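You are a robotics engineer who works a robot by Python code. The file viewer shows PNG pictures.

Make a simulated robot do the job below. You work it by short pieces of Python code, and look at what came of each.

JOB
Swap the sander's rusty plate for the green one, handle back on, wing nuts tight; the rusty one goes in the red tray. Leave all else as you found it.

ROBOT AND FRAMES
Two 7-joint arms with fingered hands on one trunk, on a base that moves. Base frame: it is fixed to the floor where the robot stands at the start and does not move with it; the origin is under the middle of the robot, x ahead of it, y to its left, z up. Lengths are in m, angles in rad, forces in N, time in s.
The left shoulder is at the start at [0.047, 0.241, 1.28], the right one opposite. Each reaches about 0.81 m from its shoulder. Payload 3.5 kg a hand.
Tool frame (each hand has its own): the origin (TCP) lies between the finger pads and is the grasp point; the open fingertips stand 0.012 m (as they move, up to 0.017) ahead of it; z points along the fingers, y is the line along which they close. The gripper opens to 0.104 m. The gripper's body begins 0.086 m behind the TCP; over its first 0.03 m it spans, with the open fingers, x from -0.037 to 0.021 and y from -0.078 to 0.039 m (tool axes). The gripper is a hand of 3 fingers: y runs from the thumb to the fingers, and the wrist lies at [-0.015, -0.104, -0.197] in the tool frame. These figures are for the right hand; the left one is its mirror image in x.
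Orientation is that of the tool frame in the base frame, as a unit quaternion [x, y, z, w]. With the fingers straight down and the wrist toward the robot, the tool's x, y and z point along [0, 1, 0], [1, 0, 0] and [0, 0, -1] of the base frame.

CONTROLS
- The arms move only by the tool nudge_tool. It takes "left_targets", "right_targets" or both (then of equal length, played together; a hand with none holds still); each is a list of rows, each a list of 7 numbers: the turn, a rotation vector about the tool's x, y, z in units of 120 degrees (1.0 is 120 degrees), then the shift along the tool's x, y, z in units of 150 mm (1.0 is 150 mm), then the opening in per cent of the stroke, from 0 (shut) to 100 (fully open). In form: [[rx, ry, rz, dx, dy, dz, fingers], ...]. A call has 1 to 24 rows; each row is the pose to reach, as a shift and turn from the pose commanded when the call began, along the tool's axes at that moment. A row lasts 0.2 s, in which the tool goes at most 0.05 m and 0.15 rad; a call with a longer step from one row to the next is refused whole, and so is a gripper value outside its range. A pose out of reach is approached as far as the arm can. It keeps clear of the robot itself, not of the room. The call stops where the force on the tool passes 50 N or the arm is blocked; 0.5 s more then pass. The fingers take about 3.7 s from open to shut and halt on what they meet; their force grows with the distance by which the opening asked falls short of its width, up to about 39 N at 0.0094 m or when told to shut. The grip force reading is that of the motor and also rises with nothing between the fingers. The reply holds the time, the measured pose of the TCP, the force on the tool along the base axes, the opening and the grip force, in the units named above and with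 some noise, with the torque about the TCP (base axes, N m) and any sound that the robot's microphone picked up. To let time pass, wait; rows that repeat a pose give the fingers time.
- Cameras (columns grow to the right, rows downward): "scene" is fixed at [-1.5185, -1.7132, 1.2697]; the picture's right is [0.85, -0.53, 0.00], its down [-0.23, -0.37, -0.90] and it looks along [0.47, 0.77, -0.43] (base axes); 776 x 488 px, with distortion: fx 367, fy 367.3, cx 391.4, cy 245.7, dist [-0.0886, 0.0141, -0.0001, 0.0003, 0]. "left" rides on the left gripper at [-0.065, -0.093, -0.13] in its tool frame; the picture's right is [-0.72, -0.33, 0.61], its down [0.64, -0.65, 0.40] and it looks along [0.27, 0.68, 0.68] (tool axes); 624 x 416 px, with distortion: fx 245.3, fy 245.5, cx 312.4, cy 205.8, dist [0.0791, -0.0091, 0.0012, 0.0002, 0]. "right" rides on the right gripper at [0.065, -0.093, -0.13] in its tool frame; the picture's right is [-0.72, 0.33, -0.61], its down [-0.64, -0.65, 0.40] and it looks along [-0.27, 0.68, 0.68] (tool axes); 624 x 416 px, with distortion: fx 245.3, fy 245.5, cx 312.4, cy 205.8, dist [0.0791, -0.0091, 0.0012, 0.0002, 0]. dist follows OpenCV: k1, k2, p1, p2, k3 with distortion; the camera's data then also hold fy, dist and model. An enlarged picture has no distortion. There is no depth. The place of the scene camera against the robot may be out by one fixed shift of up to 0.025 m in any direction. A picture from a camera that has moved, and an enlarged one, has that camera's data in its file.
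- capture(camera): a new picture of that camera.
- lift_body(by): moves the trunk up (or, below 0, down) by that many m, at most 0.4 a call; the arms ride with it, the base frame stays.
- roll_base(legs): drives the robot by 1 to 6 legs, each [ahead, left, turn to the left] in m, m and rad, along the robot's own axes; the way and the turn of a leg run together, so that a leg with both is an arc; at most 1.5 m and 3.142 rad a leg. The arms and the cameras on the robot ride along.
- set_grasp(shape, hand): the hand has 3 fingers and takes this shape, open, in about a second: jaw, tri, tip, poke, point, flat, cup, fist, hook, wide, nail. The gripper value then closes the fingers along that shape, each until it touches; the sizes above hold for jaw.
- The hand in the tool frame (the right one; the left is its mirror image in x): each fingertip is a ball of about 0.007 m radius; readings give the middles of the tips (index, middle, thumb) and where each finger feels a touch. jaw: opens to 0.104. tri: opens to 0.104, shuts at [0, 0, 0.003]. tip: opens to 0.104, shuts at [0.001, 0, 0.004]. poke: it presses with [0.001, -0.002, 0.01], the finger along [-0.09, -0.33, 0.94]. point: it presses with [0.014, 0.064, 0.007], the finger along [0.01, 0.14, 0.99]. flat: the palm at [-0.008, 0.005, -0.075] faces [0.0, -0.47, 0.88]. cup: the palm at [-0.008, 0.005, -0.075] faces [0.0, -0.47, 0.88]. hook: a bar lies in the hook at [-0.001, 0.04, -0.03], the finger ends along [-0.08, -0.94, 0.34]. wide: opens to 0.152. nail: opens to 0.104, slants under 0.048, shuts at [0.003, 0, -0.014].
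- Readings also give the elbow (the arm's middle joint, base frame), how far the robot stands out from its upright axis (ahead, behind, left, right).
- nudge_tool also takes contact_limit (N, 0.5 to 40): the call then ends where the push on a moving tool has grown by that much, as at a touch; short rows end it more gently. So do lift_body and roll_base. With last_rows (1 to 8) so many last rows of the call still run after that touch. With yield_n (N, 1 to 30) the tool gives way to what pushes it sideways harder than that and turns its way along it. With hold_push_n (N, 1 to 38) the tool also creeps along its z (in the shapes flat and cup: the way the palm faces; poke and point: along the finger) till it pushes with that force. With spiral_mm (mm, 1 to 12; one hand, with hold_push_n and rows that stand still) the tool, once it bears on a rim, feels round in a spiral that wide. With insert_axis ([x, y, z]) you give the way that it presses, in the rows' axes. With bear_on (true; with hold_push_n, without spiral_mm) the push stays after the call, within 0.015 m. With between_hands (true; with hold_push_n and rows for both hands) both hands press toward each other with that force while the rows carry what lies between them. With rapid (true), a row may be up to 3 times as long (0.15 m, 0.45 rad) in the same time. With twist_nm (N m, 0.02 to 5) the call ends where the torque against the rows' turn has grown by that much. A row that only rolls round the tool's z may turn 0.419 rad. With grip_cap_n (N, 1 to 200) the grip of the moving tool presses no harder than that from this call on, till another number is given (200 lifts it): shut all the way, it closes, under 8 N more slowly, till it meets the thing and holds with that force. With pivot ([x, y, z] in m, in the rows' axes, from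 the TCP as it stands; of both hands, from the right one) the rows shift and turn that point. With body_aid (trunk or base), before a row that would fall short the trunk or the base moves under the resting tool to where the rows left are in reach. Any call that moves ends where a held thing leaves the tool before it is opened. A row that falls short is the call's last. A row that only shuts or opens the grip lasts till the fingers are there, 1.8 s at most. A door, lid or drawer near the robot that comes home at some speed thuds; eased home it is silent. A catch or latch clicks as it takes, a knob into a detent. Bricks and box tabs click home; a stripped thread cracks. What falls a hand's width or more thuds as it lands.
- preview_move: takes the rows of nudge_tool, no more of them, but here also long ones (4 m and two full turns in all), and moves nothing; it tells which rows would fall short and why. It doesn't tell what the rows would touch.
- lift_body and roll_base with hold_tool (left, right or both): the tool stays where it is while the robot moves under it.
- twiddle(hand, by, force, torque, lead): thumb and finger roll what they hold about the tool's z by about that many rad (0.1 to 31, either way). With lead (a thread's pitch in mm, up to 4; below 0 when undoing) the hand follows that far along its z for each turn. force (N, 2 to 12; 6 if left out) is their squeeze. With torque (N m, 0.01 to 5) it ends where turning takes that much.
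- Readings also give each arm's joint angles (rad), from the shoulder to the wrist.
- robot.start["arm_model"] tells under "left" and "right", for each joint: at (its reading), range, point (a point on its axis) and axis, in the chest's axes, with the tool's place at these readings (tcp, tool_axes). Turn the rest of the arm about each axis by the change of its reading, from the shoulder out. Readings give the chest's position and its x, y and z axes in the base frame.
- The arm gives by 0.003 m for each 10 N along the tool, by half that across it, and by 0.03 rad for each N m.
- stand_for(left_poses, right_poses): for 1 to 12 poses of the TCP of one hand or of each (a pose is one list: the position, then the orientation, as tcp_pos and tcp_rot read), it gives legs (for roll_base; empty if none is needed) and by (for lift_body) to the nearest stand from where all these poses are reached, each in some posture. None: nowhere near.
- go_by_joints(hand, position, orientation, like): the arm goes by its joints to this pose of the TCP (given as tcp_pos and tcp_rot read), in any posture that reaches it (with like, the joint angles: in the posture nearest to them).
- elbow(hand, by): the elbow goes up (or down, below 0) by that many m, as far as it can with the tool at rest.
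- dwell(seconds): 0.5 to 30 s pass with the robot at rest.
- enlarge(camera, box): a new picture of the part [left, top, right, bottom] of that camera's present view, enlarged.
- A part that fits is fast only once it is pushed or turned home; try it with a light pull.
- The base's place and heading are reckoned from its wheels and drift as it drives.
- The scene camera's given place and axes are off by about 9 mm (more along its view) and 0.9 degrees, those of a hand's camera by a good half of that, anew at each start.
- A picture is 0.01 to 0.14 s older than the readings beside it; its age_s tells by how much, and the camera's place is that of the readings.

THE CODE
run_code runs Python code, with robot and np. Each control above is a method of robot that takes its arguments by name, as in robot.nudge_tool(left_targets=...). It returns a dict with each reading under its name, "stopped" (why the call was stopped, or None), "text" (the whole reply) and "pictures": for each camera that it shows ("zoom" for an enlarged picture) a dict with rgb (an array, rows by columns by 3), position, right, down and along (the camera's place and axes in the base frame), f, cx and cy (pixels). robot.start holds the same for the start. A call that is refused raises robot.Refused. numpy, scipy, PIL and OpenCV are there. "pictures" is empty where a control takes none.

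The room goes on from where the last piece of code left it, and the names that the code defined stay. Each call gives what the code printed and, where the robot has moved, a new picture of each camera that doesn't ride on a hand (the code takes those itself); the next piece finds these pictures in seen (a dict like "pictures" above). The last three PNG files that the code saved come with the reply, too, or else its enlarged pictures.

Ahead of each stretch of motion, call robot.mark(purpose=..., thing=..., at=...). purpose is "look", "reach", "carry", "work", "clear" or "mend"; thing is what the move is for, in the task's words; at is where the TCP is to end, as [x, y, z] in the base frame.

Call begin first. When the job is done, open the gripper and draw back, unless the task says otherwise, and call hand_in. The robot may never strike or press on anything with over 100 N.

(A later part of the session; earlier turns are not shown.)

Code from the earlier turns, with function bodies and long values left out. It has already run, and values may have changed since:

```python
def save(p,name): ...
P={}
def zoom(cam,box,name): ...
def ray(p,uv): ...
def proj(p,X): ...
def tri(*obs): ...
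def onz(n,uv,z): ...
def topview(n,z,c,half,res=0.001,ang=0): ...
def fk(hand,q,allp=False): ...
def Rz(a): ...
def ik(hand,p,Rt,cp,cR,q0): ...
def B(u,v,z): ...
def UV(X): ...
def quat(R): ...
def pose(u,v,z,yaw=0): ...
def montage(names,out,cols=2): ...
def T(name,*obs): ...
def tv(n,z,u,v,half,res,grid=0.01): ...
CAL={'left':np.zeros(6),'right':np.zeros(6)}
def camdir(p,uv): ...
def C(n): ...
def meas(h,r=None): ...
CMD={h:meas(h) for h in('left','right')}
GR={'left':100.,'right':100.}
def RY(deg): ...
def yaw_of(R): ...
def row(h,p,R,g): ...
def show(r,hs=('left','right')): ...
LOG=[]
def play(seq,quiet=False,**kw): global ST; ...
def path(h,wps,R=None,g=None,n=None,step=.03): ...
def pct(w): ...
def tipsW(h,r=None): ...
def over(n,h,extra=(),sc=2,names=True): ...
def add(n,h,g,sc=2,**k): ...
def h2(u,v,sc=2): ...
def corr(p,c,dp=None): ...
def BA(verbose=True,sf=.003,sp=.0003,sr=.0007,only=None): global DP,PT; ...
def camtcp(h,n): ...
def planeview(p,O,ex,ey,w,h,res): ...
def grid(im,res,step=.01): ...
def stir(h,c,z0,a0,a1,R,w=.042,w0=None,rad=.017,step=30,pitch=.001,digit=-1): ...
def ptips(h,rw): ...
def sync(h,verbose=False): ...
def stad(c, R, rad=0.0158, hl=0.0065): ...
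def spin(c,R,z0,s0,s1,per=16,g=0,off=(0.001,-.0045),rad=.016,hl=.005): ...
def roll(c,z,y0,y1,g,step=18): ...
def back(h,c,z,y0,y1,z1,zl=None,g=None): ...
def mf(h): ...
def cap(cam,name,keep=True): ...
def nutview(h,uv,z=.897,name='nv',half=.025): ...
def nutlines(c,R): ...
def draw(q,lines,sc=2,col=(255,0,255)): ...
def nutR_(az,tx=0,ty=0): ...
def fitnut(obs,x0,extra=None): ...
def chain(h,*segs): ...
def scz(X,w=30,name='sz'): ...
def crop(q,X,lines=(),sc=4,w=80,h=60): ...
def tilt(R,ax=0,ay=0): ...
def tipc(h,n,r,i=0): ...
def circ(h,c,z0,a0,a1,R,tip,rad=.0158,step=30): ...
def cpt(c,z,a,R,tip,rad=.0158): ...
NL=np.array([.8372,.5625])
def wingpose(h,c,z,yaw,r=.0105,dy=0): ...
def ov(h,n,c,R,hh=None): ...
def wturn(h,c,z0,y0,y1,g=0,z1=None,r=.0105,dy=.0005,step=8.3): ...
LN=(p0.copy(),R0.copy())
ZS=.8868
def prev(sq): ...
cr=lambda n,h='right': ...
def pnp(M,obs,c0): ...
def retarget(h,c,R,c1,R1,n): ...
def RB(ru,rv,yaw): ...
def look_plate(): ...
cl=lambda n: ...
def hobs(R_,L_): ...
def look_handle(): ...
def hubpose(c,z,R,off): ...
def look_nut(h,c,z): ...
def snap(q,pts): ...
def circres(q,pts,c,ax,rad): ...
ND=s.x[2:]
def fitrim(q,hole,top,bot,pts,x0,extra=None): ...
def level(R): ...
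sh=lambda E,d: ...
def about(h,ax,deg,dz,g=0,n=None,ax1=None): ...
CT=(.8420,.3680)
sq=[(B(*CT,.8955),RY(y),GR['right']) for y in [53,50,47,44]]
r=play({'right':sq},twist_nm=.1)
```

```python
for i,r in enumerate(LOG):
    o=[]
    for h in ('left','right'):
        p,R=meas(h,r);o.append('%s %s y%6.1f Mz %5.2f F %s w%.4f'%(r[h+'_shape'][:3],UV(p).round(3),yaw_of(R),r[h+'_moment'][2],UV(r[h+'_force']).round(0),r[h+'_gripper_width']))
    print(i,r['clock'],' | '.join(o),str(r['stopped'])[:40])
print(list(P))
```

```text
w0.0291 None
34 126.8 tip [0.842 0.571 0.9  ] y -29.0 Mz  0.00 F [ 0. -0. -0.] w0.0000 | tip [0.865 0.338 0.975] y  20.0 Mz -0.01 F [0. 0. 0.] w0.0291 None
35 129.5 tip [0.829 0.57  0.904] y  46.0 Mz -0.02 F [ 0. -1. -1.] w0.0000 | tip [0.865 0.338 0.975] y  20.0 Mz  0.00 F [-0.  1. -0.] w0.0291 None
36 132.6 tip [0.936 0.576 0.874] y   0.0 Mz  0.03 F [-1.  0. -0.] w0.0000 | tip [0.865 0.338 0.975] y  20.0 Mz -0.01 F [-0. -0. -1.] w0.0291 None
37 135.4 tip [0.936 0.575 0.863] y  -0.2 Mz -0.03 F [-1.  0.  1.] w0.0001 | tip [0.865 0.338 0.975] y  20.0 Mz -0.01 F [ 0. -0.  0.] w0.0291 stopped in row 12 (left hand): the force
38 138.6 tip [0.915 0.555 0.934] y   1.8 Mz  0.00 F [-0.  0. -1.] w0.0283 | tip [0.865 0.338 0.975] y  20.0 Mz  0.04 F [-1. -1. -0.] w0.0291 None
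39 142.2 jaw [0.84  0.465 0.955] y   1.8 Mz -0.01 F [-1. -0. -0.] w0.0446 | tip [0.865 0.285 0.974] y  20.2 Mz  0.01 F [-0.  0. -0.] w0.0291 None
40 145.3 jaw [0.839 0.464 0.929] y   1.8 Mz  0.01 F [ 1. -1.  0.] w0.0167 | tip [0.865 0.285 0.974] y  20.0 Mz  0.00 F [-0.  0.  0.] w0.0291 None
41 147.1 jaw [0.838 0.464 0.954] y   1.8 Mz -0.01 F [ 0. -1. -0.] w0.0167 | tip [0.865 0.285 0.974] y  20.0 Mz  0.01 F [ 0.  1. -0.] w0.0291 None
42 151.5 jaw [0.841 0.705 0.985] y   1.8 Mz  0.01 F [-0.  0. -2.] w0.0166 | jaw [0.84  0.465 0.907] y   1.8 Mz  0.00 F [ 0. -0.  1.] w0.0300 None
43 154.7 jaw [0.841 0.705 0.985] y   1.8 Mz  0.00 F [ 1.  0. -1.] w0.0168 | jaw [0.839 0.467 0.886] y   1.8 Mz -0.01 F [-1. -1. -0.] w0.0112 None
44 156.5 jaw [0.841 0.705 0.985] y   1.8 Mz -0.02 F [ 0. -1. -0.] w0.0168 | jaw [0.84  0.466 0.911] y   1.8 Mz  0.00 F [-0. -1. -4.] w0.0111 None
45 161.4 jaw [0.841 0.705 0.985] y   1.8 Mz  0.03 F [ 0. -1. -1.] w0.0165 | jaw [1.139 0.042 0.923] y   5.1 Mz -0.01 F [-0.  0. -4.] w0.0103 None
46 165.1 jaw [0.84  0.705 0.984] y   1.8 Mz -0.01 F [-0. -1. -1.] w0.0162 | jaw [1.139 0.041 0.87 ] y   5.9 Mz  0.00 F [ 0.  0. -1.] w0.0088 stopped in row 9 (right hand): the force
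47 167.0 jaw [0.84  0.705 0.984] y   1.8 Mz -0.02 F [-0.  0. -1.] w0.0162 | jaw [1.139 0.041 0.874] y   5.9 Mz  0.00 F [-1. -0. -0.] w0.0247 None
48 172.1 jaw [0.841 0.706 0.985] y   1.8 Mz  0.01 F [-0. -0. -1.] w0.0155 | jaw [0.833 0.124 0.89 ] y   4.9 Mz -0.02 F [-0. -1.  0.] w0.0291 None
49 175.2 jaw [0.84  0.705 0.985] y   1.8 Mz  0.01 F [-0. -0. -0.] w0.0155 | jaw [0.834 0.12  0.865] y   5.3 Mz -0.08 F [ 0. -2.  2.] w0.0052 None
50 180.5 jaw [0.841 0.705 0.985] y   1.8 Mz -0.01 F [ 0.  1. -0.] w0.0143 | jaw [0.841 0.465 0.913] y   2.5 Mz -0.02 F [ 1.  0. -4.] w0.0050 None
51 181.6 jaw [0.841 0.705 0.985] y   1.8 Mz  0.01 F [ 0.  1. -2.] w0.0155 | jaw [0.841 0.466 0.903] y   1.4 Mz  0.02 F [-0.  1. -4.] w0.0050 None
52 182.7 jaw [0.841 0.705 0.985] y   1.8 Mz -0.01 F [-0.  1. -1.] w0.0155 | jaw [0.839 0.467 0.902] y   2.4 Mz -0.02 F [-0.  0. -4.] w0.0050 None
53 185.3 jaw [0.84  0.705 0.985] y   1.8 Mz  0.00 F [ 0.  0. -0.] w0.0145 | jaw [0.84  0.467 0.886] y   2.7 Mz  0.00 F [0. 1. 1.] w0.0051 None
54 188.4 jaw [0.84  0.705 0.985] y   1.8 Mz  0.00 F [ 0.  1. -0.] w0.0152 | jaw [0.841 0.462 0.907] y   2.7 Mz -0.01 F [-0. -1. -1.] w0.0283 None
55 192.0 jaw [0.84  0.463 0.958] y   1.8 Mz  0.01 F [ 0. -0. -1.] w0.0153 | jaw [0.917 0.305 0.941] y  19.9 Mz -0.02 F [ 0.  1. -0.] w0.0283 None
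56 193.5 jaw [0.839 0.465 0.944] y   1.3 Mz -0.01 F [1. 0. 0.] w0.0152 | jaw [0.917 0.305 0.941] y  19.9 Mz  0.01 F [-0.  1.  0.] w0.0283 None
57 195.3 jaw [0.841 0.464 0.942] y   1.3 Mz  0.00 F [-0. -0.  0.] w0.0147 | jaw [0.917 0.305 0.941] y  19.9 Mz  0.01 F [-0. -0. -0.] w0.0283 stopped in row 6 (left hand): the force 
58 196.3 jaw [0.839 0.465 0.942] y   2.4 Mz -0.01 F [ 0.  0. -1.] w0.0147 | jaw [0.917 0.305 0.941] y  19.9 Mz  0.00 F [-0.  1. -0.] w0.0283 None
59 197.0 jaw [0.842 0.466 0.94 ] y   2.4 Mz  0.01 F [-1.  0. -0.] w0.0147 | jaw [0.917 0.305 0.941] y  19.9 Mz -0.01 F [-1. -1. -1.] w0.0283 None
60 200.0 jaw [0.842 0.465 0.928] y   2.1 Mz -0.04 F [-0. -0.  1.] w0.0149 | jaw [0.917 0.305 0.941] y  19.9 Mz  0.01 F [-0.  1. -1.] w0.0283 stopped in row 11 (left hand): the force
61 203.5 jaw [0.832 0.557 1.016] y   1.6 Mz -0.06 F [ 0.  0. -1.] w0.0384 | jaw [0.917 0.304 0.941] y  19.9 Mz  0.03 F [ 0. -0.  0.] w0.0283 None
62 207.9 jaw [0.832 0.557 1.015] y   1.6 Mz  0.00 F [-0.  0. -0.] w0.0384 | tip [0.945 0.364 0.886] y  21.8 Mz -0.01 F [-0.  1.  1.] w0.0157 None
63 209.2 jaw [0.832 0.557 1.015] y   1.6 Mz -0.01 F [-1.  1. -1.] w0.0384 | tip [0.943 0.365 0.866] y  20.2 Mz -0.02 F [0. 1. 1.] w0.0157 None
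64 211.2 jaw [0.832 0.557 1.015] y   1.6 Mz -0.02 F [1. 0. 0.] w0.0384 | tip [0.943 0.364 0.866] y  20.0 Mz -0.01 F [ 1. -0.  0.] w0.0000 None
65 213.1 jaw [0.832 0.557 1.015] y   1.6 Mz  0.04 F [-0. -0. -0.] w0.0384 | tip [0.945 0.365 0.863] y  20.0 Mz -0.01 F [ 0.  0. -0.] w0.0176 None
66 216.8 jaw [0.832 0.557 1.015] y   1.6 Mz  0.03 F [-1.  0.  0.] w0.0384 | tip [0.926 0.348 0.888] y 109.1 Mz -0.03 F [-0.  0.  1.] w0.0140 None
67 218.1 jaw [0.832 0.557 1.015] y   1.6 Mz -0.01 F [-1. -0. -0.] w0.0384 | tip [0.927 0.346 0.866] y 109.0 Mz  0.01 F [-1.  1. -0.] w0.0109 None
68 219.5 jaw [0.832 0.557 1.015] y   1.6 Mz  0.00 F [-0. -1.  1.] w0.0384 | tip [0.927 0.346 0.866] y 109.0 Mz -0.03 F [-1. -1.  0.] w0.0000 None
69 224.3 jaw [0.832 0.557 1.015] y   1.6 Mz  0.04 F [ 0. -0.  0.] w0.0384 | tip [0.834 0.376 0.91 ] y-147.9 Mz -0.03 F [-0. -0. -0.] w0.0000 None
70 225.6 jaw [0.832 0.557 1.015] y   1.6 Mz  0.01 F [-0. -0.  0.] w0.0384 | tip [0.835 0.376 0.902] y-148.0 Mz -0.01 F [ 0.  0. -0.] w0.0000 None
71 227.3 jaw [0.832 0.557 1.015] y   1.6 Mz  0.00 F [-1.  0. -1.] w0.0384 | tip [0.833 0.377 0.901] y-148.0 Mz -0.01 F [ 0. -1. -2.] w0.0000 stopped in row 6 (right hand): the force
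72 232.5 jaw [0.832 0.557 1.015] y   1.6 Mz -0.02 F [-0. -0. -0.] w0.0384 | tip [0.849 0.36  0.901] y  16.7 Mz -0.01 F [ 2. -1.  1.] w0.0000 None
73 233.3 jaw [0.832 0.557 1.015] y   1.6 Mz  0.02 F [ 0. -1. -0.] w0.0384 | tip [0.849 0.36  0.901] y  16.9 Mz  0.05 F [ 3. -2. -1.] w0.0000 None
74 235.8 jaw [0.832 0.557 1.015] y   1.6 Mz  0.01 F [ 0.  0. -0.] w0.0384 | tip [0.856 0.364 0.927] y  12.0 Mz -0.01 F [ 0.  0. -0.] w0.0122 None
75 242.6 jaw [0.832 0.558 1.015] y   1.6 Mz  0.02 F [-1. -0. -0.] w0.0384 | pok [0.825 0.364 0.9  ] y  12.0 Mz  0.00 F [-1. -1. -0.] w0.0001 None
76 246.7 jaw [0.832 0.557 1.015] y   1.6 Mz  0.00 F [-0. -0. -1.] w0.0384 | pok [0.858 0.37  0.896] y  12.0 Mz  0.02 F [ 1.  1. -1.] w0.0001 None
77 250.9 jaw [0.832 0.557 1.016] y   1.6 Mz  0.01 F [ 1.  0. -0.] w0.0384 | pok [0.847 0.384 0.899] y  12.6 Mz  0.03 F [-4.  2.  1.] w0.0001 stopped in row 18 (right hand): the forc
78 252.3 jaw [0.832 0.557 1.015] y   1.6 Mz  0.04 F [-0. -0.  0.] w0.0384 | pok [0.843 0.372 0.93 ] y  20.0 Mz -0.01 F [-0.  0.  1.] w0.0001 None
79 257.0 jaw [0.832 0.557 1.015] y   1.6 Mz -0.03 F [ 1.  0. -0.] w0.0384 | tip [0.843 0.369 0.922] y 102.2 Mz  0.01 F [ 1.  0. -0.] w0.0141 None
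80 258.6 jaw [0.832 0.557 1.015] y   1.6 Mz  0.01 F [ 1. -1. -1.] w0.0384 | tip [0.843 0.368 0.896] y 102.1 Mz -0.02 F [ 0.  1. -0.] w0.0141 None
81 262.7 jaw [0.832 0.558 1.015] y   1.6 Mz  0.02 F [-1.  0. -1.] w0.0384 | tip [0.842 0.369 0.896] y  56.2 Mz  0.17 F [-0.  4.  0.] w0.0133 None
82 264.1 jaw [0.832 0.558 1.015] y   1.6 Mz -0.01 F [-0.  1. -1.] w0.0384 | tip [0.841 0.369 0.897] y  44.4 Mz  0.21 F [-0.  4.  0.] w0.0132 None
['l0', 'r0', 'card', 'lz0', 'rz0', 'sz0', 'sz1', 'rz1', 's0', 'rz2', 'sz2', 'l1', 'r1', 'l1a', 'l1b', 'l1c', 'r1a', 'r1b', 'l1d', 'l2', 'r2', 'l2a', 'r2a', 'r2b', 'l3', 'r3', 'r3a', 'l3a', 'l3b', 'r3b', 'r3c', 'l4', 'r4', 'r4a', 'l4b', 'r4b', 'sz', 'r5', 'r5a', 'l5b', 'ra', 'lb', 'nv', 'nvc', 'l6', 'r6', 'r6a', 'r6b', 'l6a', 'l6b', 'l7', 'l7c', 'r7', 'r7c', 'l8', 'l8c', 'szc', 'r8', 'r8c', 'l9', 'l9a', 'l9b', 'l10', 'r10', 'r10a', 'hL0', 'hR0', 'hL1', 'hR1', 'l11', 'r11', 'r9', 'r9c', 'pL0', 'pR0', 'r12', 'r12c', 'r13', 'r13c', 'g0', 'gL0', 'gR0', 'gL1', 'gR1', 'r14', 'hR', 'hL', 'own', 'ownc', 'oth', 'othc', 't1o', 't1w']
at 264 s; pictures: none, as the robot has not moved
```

```python
for i,r in enumerate(LOG[:35]):
    o=[]
    for h in ('left','right'):
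        p,R=meas(h,r);o.append('%s %s y%6.1f Mz %5.2f F %s w%.3f th%.4f'%(r[h+'_shape'][:3],UV(p).round(3),yaw_of(R),r[h+'_moment'][2],UV(r[h+'_force']).round(0),r[h+'_gripper_width'],r[h+'_fingertips'][2][0]))
    print(i,r['clock'],'|'.join(o),str(r['stopped'])[:40])
montage([P[k]['rgb'] for k in ['r3a','l3a','r4a','l4b']],'m.png',2)
```

```text
0 10.0 tip [0.832 0.556 1.014] y   1.4 Mz  0.00 F [-1. -0. -1.] w0.029 th-0.0005|tip [0.837 0.37  0.957] y   1.8 Mz  0.00 F [-1. -0.  1.] w0.027 th0.0002 None
1 11.4 tip [0.832 0.557 1.014] y   1.4 Mz -0.05 F [-1. -0.  1.] w0.029 th-0.0005|tip [0.839 0.369 0.912] y   1.8 Mz  0.01 F [0. 0. 0.] w0.027 th0.0002 None
2 14.8 tip [0.831 0.557 1.014] y   1.4 Mz -0.02 F [-0. -0.  0.] w0.029 th-0.0005|tip [0.841 0.368 0.892] y   1.8 Mz  0.03 F [1. 1. 1.] w0.019 th-0.0002 stopped in row 13 (right hand): the forc
3 16.0 tip [0.832 0.557 1.014] y   1.4 Mz -0.02 F [-0.  0. -0.] w0.029 th-0.0005|tip [0.842 0.37  0.893] y   1.8 Mz  0.02 F [1. 1. 1.] w0.010 th0.0002 None
4 17.5 tip [0.831 0.558 1.015] y   1.4 Mz -0.02 F [ 1. -0. -0.] w0.029 th-0.0005|tip [0.84  0.373 0.897] y  21.8 Mz  0.03 F [-1.  5.  7.] w0.006 th0.0003 None
5 20.1 tip [0.832 0.558 1.014] y   1.4 Mz -0.02 F [ 0.  0. -0.] w0.029 th-0.0005|tip [0.842 0.369 0.893] y  21.7 Mz  0.00 F [ 0. -0. -0.] w0.020 th-0.0004 None
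6 22.8 tip [0.832 0.558 1.014] y   1.4 Mz  0.00 F [1. 0. 0.] w0.029 th-0.0005|tip [0.84  0.369 0.894] y  21.7 Mz  0.00 F [ 1.  0. -1.] w0.011 th0.0008 stopped in row 2 (right hand): the held 
7 36.3 tip [0.832 0.558 1.014] y   1.4 Mz -0.03 F [ 0. -0.  0.] w0.029 th-0.0005|tip [0.832 0.364 0.898] y-160.0 Mz -0.04 F [ 1. -1.  0.] w0.046 th-0.0007 None
8 41.5 tip [0.832 0.558 1.014] y   1.4 Mz  0.00 F [ 1.  1. -0.] w0.029 th-0.0005|tip [0.82  0.373 0.9  ] y-160.0 Mz -0.01 F [-3.  2. -0.] w0.000 th0.0000 None
9 46.0 tip [0.832 0.558 1.014] y   1.4 Mz -0.01 F [ 0. -0.  0.] w0.029 th-0.0005|tip [0.834 0.352 0.9  ] y-160.0 Mz -0.01 F [0. 1. 0.] w0.000 th-0.0069 None
10 50.4 tip [0.832 0.558 1.014] y   1.4 Mz -0.01 F [-1. -1.  0.] w0.029 th-0.0005|tip [0.842 0.37  0.893] y  34.9 Mz  0.02 F [1. 1. 0.] w0.021 th-0.0002 None
11 51.7 tip [0.832 0.558 1.014] y   1.4 Mz  0.02 F [-1.  0. -0.] w0.029 th-0.0005|tip [0.843 0.37  0.895] y  35.1 Mz  0.00 F [-1.  1.  0.] w0.010 th-0.0003 None
12 54.9 tip [0.832 0.558 1.014] y   1.4 Mz  0.00 F [ 0.  0. -0.] w0.029 th-0.0005|tip [0.842 0.368 0.896] y-145.1 Mz -0.04 F [-2. -2. -2.] w0.009 th0.0000 None
13 58.8 tip [0.832 0.558 1.014] y   1.4 Mz -0.02 F [ 0. -1.  1.] w0.029 th-0.0005|tip [0.842 0.371 0.896] y  23.0 Mz -0.04 F [ 0. -0.  0.] w0.019 th-0.0002 None
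14 62.5 tip [0.832 0.558 1.014] y   1.4 Mz -0.01 F [ 0. -1. -1.] w0.029 th-0.0005|tip [0.843 0.37  0.898] y-144.9 Mz  0.01 F [-1. -2. -2.] w0.013 th0.0001 None
15 66.6 tip [0.832 0.558 1.014] y   1.4 Mz  0.04 F [0. 1. 1.] w0.029 th-0.0005|tip [0.843 0.371 0.897] y  23.0 Mz  0.04 F [ 1. -0. -0.] w0.021 th-0.0004 None
16 70.1 tip [0.832 0.558 1.014] y   1.4 Mz  0.01 F [-1.  1. -1.] w0.029 th-0.0005|tip [0.843 0.37  0.898] y-145.2 Mz -0.02 F [-0.  0. -3.] w0.013 th0.0011 None
17 74.0 tip [0.832 0.558 1.014] y   1.4 Mz  0.02 F [-0.  0. -1.] w0.029 th-0.0005|tip [0.843 0.368 0.897] y  23.1 Mz  0.03 F [-1.  1.  0.] w0.017 th0.0002 None
18 77.4 tip [0.832 0.558 1.014] y   1.4 Mz  0.02 F [-0. -0. -1.] w0.029 th-0.0005|tip [0.844 0.369 0.899] y-144.9 Mz -0.01 F [-0.  0. -1.] w0.009 th0.0002 None
19 78.5 tip [0.832 0.557 1.014] y   1.4 Mz  0.02 F [-0. -1.  0.] w0.029 th-0.0005|tip [0.845 0.369 0.923] y-168.8 Mz -0.02 F [ 1. -0. -0.] w0.000 th0.0007 stopped in row 5 (right hand): the held 
20 80.2 tip [0.832 0.558 1.014] y   1.4 Mz -0.01 F [-0.  0. -1.] w0.029 th-0.0005|tip [0.849 0.371 0.902] y-160.2 Mz -0.02 F [-1.  0.  1.] w0.015 th0.0004 None
21 82.1 tip [0.832 0.558 1.014] y   1.4 Mz -0.01 F [-1.  0.  0.] w0.029 th-0.0005|tip [0.849 0.373 0.899] y-160.2 Mz  0.00 F [ 0. -0. -1.] w0.000 th-0.0010 None
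22 86.8 tip [0.832 0.557 1.014] y   1.4 Mz  0.04 F [ 1. -0.  0.] w0.029 th-0.0005|tip [0.939 0.384 0.89 ] y  20.0 Mz  0.01 F [ 1.  1. -0.] w0.000 th-0.0004 None
23 90.3 tip [0.832 0.558 1.014] y   1.4 Mz  0.00 F [ 0. -1. -0.] w0.029 th-0.0005|tip [0.937 0.386 0.866] y  19.9 Mz -0.02 F [-0. -0.  2.] w0.000 th0.0010 stopped in row 15 (right hand): the forc
24 93.8 tip [0.832 0.558 1.014] y   1.4 Mz  0.00 F [-1. -0.  1.] w0.029 th-0.0005|tip [0.865 0.337 0.974] y  20.0 Mz  0.02 F [ 1. -0. -0.] w0.029 th-0.0011 None
25 99.0 tip [0.838 0.562 0.92 ] y-146.0 Mz  0.02 F [ 0.  0. -0.] w0.018 th0.0000|tip [0.865 0.338 0.975] y  20.0 Mz  0.01 F [-1. -1.  0.] w0.029 th-0.0011 None
26 100.2 tip [0.837 0.563 0.894] y-145.9 Mz -0.02 F [ 0. -0. -0.] w0.018 th0.0000|tip [0.865 0.338 0.975] y  20.0 Mz  0.01 F [ 0.  1. -0.] w0.029 th-0.0011 None
27 102.3 tip [0.837 0.563 0.896] y-120.0 Mz -0.05 F [-1.  1.  0.] w0.013 th0.0001|tip [0.865 0.338 0.975] y  20.0 Mz  0.00 F [-1.  0.  0.] w0.029 th-0.0011 None
28 105.4 tip [0.838 0.562 0.924] y  -9.9 Mz -0.01 F [0. 1. 0.] w0.013 th0.0001|tip [0.865 0.338 0.975] y  20.0 Mz -0.02 F [ 0.  0. -0.] w0.029 th-0.0011 None
29 111.1 pok [0.848 0.56  0.899] y -10.1 Mz -0.03 F [-0. -3. -0.] w0.000 th-0.0064|tip [0.865 0.337 0.975] y  20.0 Mz  0.02 F [ 0. -1.  0.] w0.029 th-0.0011 None
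30 116.3 pok [0.851 0.56  0.901] y -10.1 Mz  0.04 F [-1. -4.  1.] w0.000 th-0.0066|tip [0.865 0.337 0.975] y  20.0 Mz -0.02 F [-0.  0. -1.] w0.029 th-0.0011 None
31 119.5 pok [0.85  0.57  0.902] y  -9.9 Mz -0.02 F [-1. -0.  0.] w0.000 th-0.0061|tip [0.865 0.338 0.975] y  20.0 Mz -0.04 F [ 0. -0.  0.] w0.029 th-0.0011 None
32 120.7 pok [0.847 0.571 0.928] y -22.1 Mz  0.02 F [ 1. -0. -1.] w0.000 th-0.0061|tip [0.865 0.338 0.975] y  20.0 Mz  0.02 F [-0. -0.  0.] w0.029 th-0.0011 None
33 125.2 tip [0.842 0.571 0.9  ] y -29.0 Mz -0.02 F [0. 0. 1.] w0.017 th-0.0003|tip [0.865 0.338 0.975] y  20.0 Mz  0.01 F [ 0. -0. -0.] w0.029 th-0.0011 None
34 126.8 tip [0.842 0.571 0.9  ] y -29.0 Mz  0.00 F [ 0. -0. -0.] w0.000 th0.0003|tip [0.865 0.338 0.975] y  20.0 Mz -0.01 F [0. 0. 0.] w0.029 th-0.0011 None
at 264 s; pictures: m.png
```

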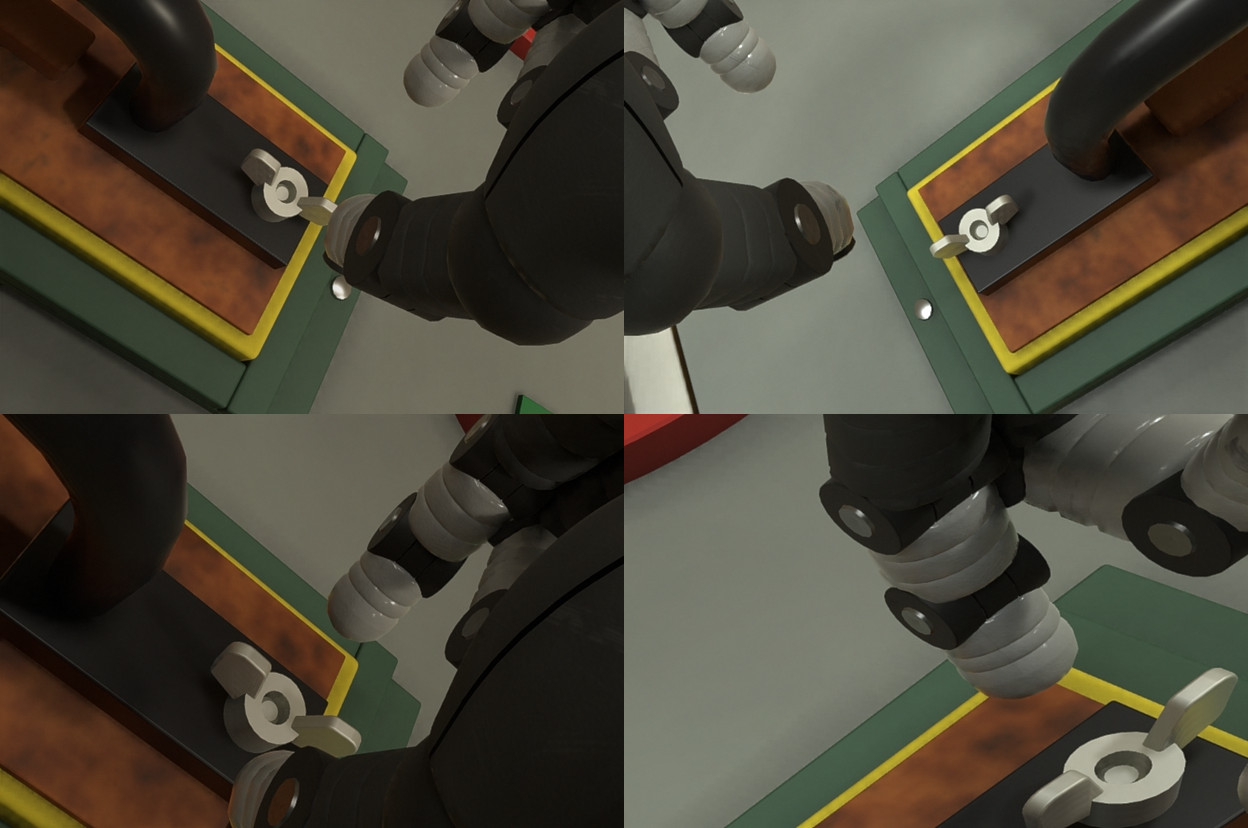

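```python
ims=[]
for k in ['l7c','r7c','l8c','r8c']:
    h='left' if k[0]=='l' else 'right'
    p,R=camtcp(h,k[:-1]);print(k,UV(p),yaw_of(R))
    ims.append(np.asarray(tv(k,.8894,NL[0],NL[1],.025,.05/414.01))[:414,:414])
montage(ims,'m.png',2)
montage([P[k]['rgb'] for k in ['l7c','r7c','l8c','r8c']],'m2.png',2)
```

```text
l7c [0.8312 0.5574 1.0139] 1.5912314203795572
r7c [0.8445 0.3702 0.9201] 102.19986181942588
l8c [0.8315 0.5573 1.0138] 1.5902714696238138
r8c [0.9162 0.3052 0.9406] 20.03409769348592
at 264 s; pictures: m.png, m2.png
```

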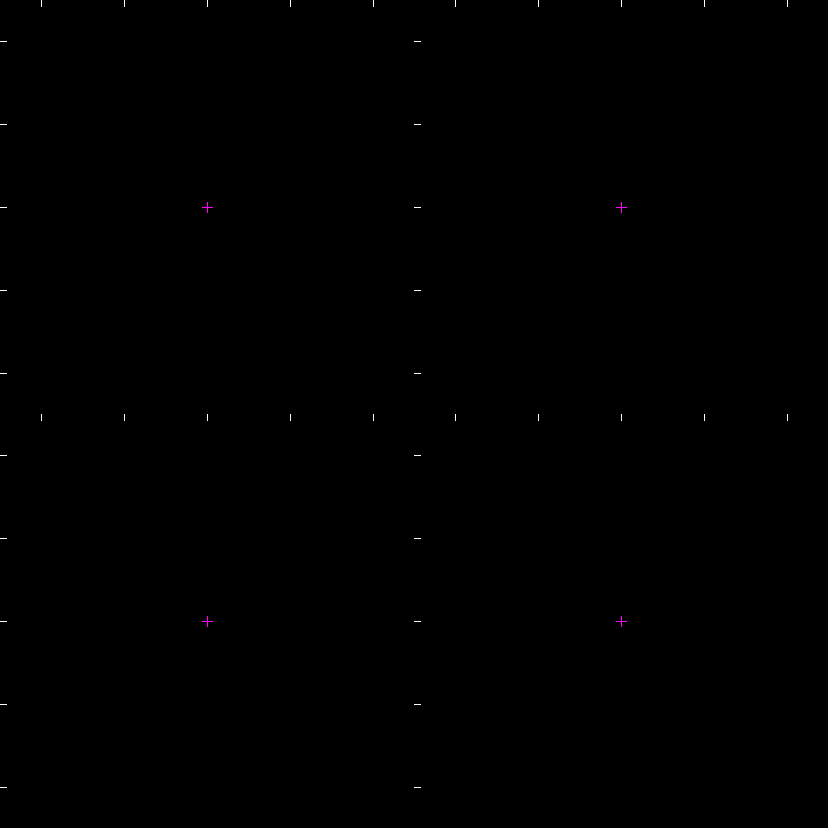

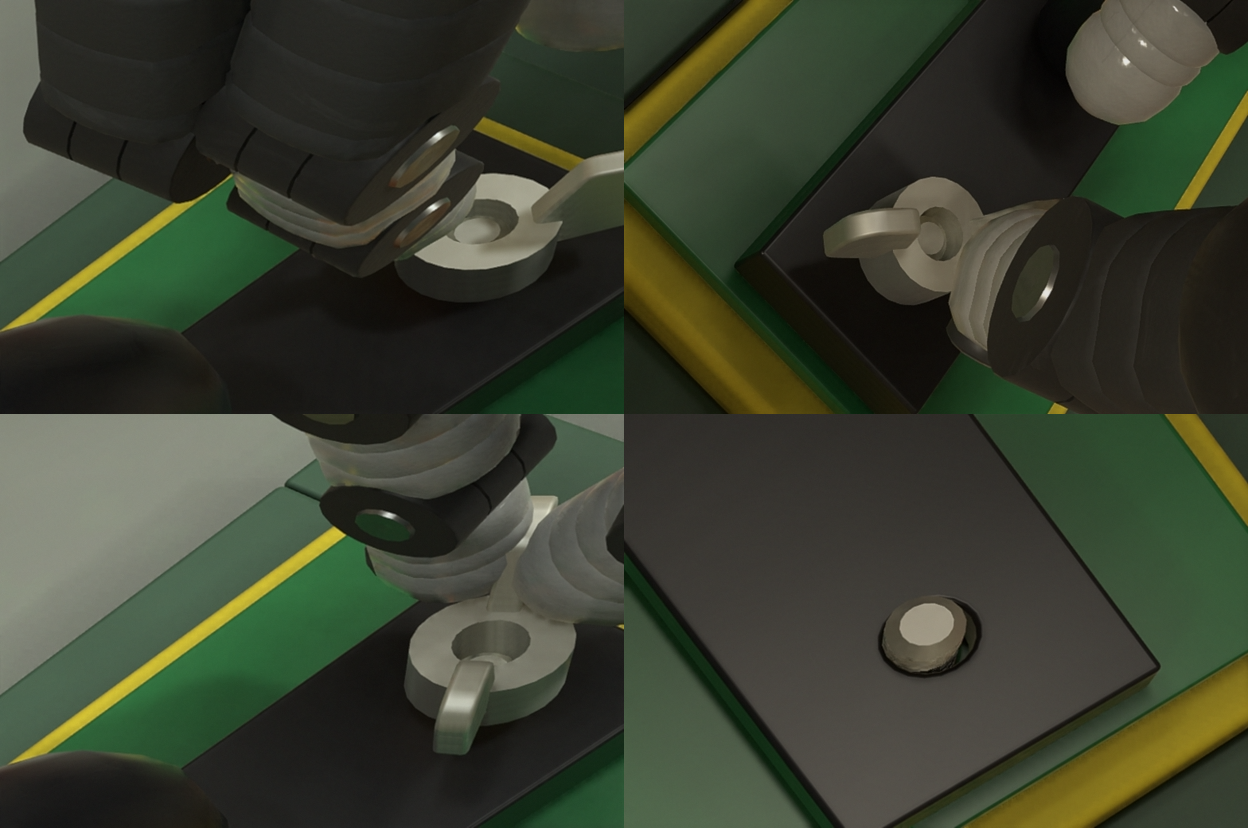

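```python
P['l4bc']=corr(P['l4b'],CAL['left'])
ims=[]
for k,px in [('l4bc',(1123-624,768-414)),('othc',(1108-624,235))]:
    X=onz(P[k],px,.8894);c=UV(X);print(k,c,UV(P[k]['position']))
    im=np.asarray(tv(k,.8894,c[0],c[1],.012,.024/620.01))[:620,:620]
    ims.append((255*(im/255.)**.8).astype(np.uint8))
montage(ims,'m.png',2)
```

```text
l4bc [0.8423 0.3698 0.8894] [0.7435 0.4936 1.1371]
othc [0.8412 0.3702 0.8894] [0.7434 0.4934 1.1365]
at 264 s; pictures: m.png
```

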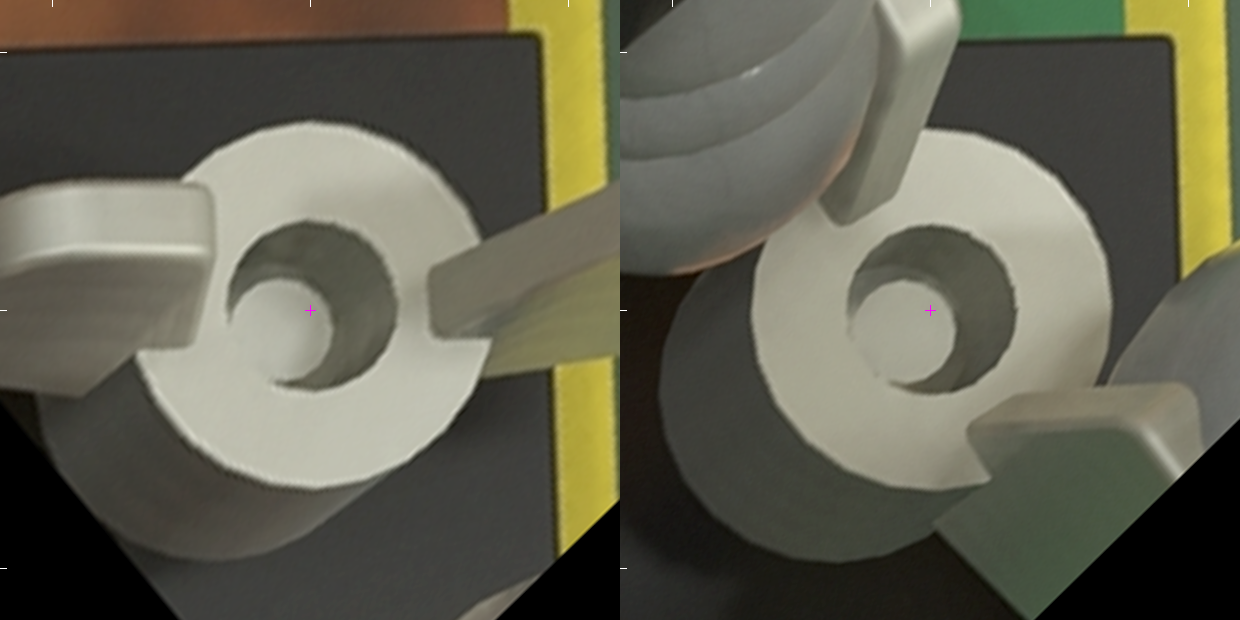

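```python
a=nutview('left',(.9345,.565),.8585,'lnA');b=nutview('left',NL,ZS,'lsA')
montage([a,b],'m.png',1);print(LN,NL,UV(camtcp('left','lnA')[0]),UV(CMD['left'][0]))
```

```text
(array([1.0978, 0.0307, 0.865 ]), array([[ 0.5002,  0.8659,  0.0001],
       [ 0.8659, -0.5002,  0.0008],
       [ 0.0007, -0.0003, -1.    ]])) [0.8372 0.5625] [0.8313 0.5577 1.0138] [0.832  0.5575 1.015 ]
at 264 s; pictures: m.png
```

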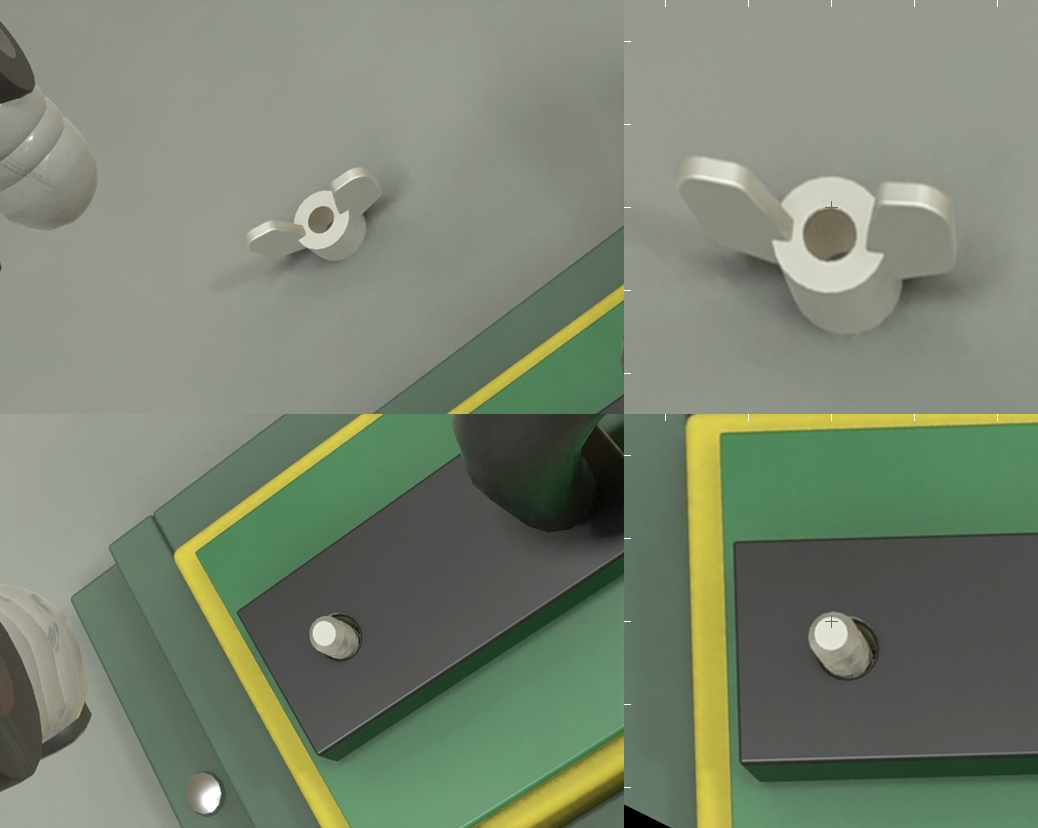

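```python
LNc=(.9330,.5650)
pl,Rl=wingpose('left',LNc,.885,-4,dy=.0005)
robot.mark(purpose='clear',thing='right wing nut',at=B(.843,.368,.925).tolist())
sq=[(B(*CT,.8955),RY(51),GR['right']),(B(*CT,.8955),RY(60),pct(.0195)),(B(*CT,.897),RY(66),pct(.0195)),(B(*CT,.902),RY(68),pct(.0195)),(B(*CT,.912),RY(68),pct(.0195)),(B(*CT,.925),RY(64),pct(.0195))]
sq=chain('right',sq,lambda:path('right',[B(.848,.361,.948),B(.865,.34,.975)],RY(20),n=8))
print(prev({'right':sq}))
r=play({'right':sq})
robot.mark(purpose='reach',thing='left wing nut',at=wingpose('left',LNc,.865,-4,dy=.0005)[0].tolist())
r=robot.set_grasp(shape='tip',hand='left');ST=r;GR['left']=100
sq=path('left',[B(.90,.570,.985),B(.930,.575,.93),pl],Rl,pct(.016),n=16)
r=play({'left':sq})
a=nutview('left',LNc,.8585,'lnA');b=nutview('right',LNc,.8585,'lnB')
montage([a,b],'m.png',1);print(UV(camtcp('left','lnA')[0]),UV(CMD['left'][0]))
```

```text
['every row is in reach']
None
t 267.3 stopped None
right uvz [0.8656 0.3404 0.9758] yaw 20.2 zax [-0.0005  0.0044 -1.    ] F [-0.3  0.5  0.5] M [-0.01  0.02  0.  ] w 0.0194 g 0.2 [[0.0005, 0.0172, 0.0042], [-0.0078, -0.0044, -0.047], [-0.0011, -0.0187, 0.0027]]
   > right joints allow a turn about the tool's z of: [0.524, -3.84]
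t 272.0 stopped None
left uvz [0.9341 0.5752 0.8865] yaw -3.9 zax [ 0.0028  0.0006 -1.    ] F [-0.3  0.6  0. ] M [ 0.04 -0.   -0.01] w 0.0143 g 0.2 [[-0.0002, 0.0137, 0.0037], [0.0091, -0.0044, -0.0463], [0.0, -0.0162, 0.0027]]
   > left joints allow a turn about the tool's z of: [3.491, -1.745]
[0.9344 0.5753 0.8864] [0.9342 0.5754 0.885 ]
at 272 s; pictures: scene, m.png
```

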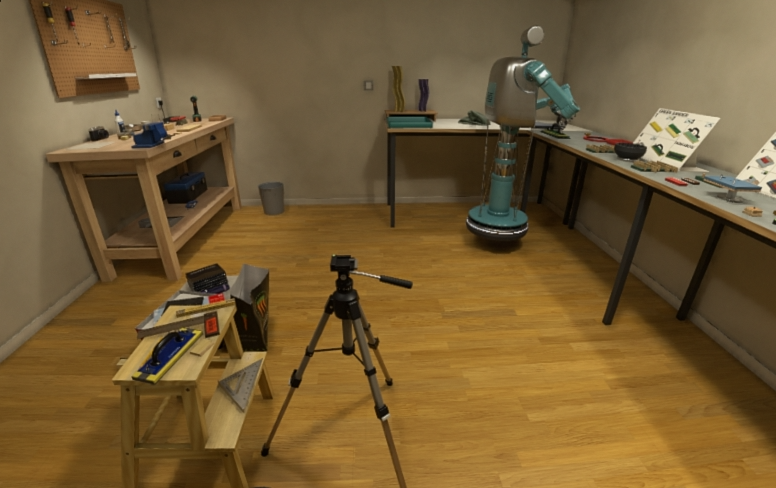

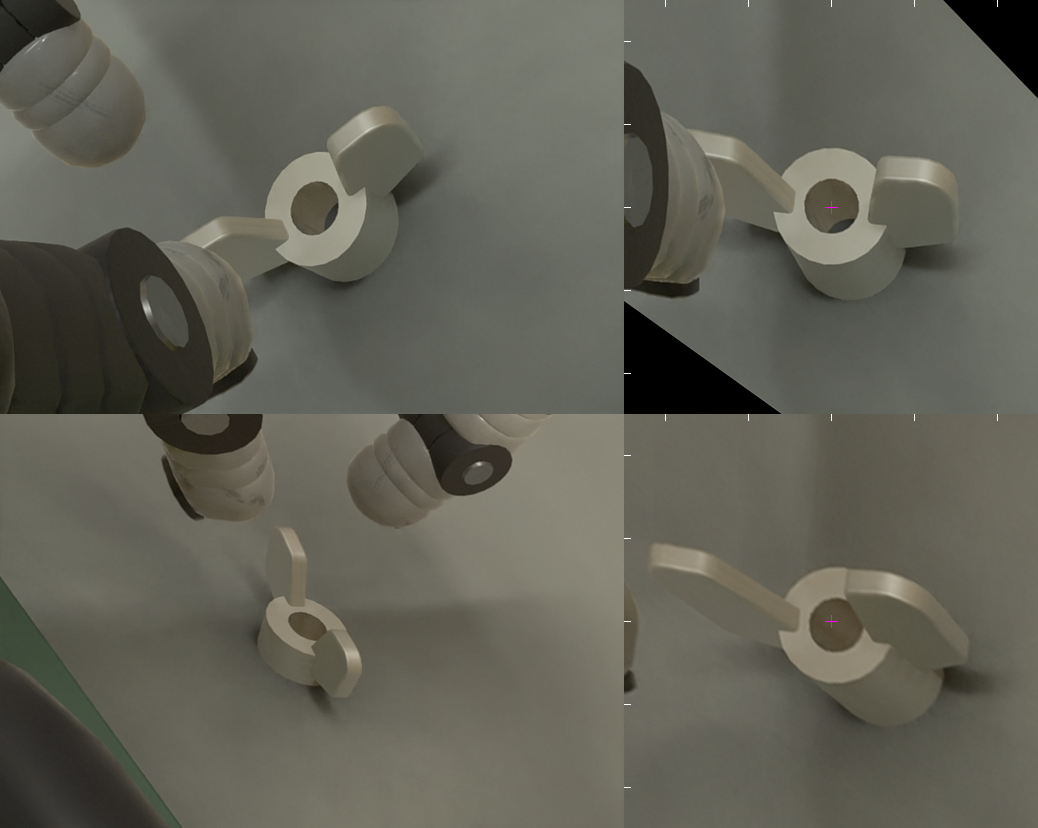

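```python
pl,Rl=wingpose('left',(.9328,.5650),.8648,-6,dy=.0005)
r=play({'left':path('left',[pl+[0,0,.009],pl],Rl,pct(.0125),n=5)},contact_limit=4)
if not r['stopped']:
    r=play({'left':[(pl,Rl,0)]*3},grip_cap_n=6)
a=nutview('left',LNc,.8585,'lnA');b=nutview('right',LNc,.8585,'lnB')
montage([a,b],'m.png',1);print(UV(camtcp('left','lnA')[0]),UV(CMD['left'][0]))
```

```text
t 273.3 stopped None
left uvz [0.934  0.5759 0.8654] yaw -5.7 zax [ 0.0005  0.0044 -1.    ] F [ 0.9  0.2 -0.1] M [0.   0.04 0.  ] w 0.0131 g 0.0 [[-0.0013, 0.0132, 0.004], [0.0091, -0.0044, -0.0463], [-0.0001, -0.0142, 0.0023]]
   > left joints allow a turn about the tool's z of: [3.316, -3.142]
t 274.8 stopped None
left uvz [0.934  0.5761 0.8659] yaw -5.7 zax [ 0.0005  0.0044 -1.    ] F [-1.4  0.8  0.2] M [-0.01  0.    0.02] w 0.0 g 2.9 [[-0.0009, 0.0064, 0.005], [0.0084, -0.0036, -0.0527], [-0.0004, -0.008, 0.0027]]
   > left_mean force: [0.12, 0.23, 0.32]
   > left_touch: [[-0.0005, 0.0013, 0.0058], -, [0.0005, -0.0017, 0.0041]]
   > right_mean force: [0.03, 0.05, 0.09]
   > left joints allow a turn about the tool's z of: [3.316, -3.142]
[0.9338 0.5757 0.8652] [0.9344 0.5754 0.8648]
at 275 s; pictures: scene, m.png
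```

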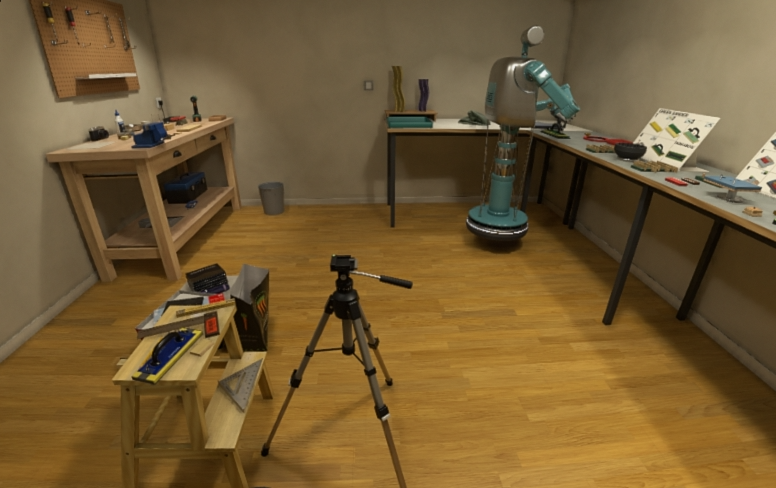

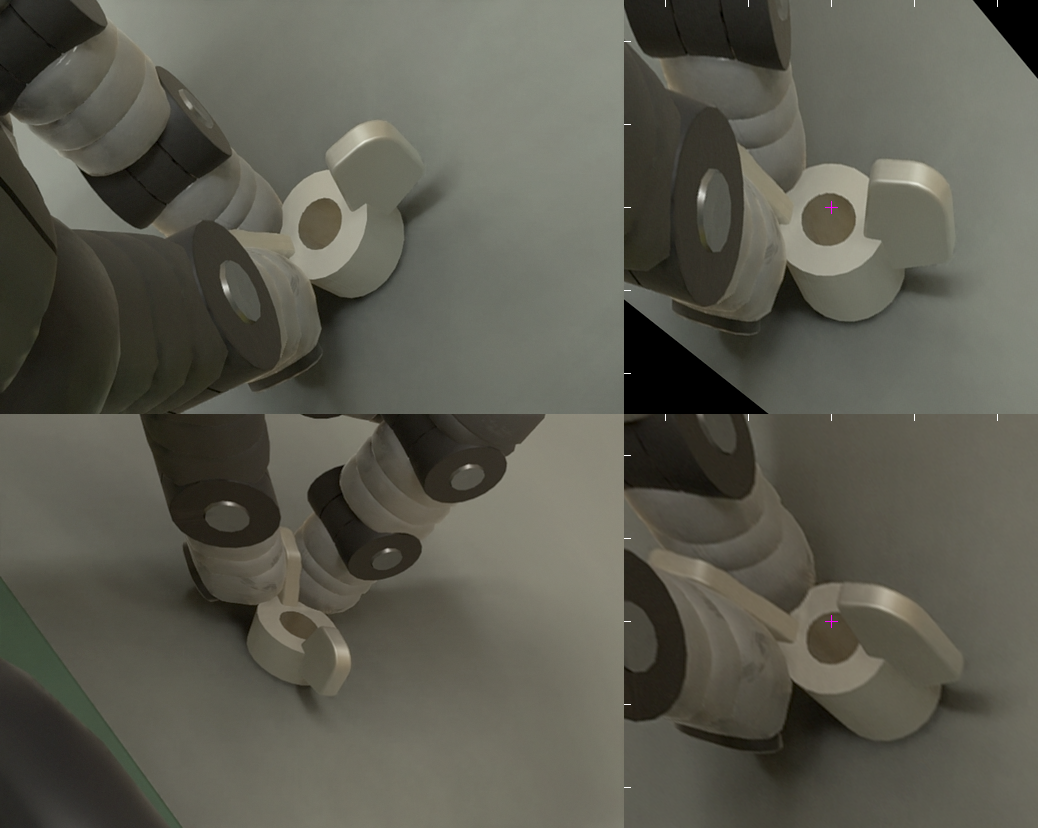

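```python
print(ND)
print(LOG[68]['right_grasp_force'],LOG[69]['right_grasp_force'],LOG[68]['right_fingertips'],LOG[69]['right_fingertips'],LOG[69].get('right_touch'))
montage([draw(P['lnAc'],[]),draw(P['lnBc'],[])],'m.png',1)
```

```text
[0.0032 0.007  0.008 ]
5.9 6.1 [[0.0019, 0.0053, 0.0036], [-0.0092, -0.0037, -0.0523], [-0.0002, -0.0079, 0.0032]] [[0.0019, 0.0053, 0.0036], [-0.0096, -0.0025, -0.0573], [-0.0002, -0.0079, 0.0032]] [[0.0018, 0.0013, 0.0041], None, [0.0015, -0.0017, 0.004]]
at 275 s; pictures: m.png
```

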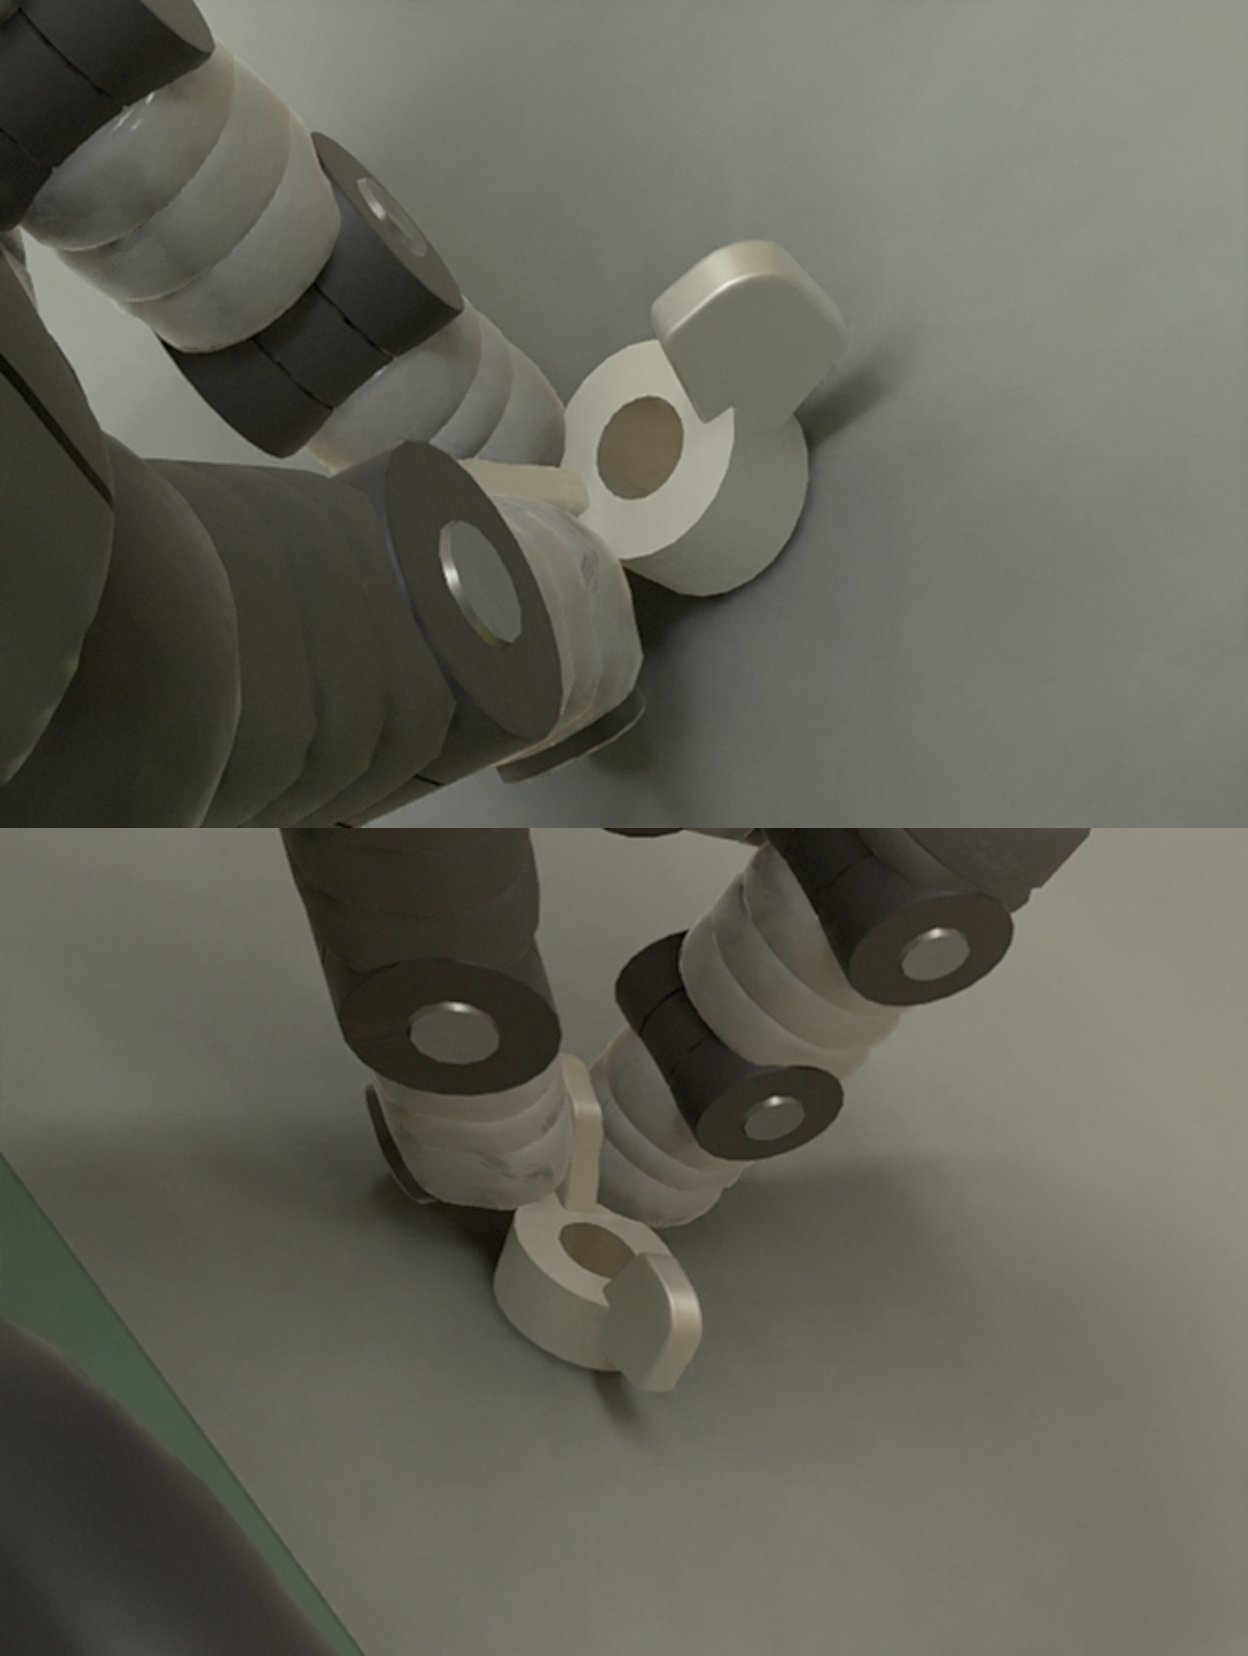

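```python
hole=[(597,455),(603,432),(617,411),(635,399),(655,396),(673,405),(683,425),(682,450),(672,474),(655,492),(633,499),(612,491),(600,474)]
top=[(566,402),(584,378),(607,359),(632,346),(652,341),(733,425),(730,460),(716,494),(697,521),(672,543),(643,556)]
bot=[(804,445),(808,478),(801,512),(786,542),(762,570),(732,590),(700,596)]
c,R=fitrim(P['lnAc'],hole,top,bot,[((-6.86,1.4,8.5),(733,406))],np.r_[B(.932,.565,.8585),84,0,0])
montage([draw(P['lnAc'],nutlines(c,R)),draw(P['lnBc'],nutlines(c,R))],'m.png',1)
for yw in (20,30,40):
    R1=Rz(np.radians(yw+6))@level(R)
    p1,Rt=retarget('left',c,R,B(*NL,.9005),R1,'lnA');print(yw,UV(p1),yaw_of(Rt),UV(Rt[:,2]))
```

```text
top [0.9308 0.565  0.8595] bottom [0.9304 0.5649 0.8516] az,tx,ty [78.3954  2.7801  1.6726] axis [0.0534 0.0188 0.9984] sd [0.0002 0.     0.0002 4.6211 0.2921 0.4715] cost 5.272174296507858
20 [0.8356 0.5729 0.9061] 19.96434231038346 [ 0.0397  0.0403 -0.9984]
30 [0.8337 0.5723 0.9061] 29.96434231038346 [ 0.0321  0.0466 -0.9984]
40 [0.832  0.5714 0.9061] 39.96434231038347 [ 0.0235  0.0515 -0.9984]
at 275 s; pictures: m.png
```

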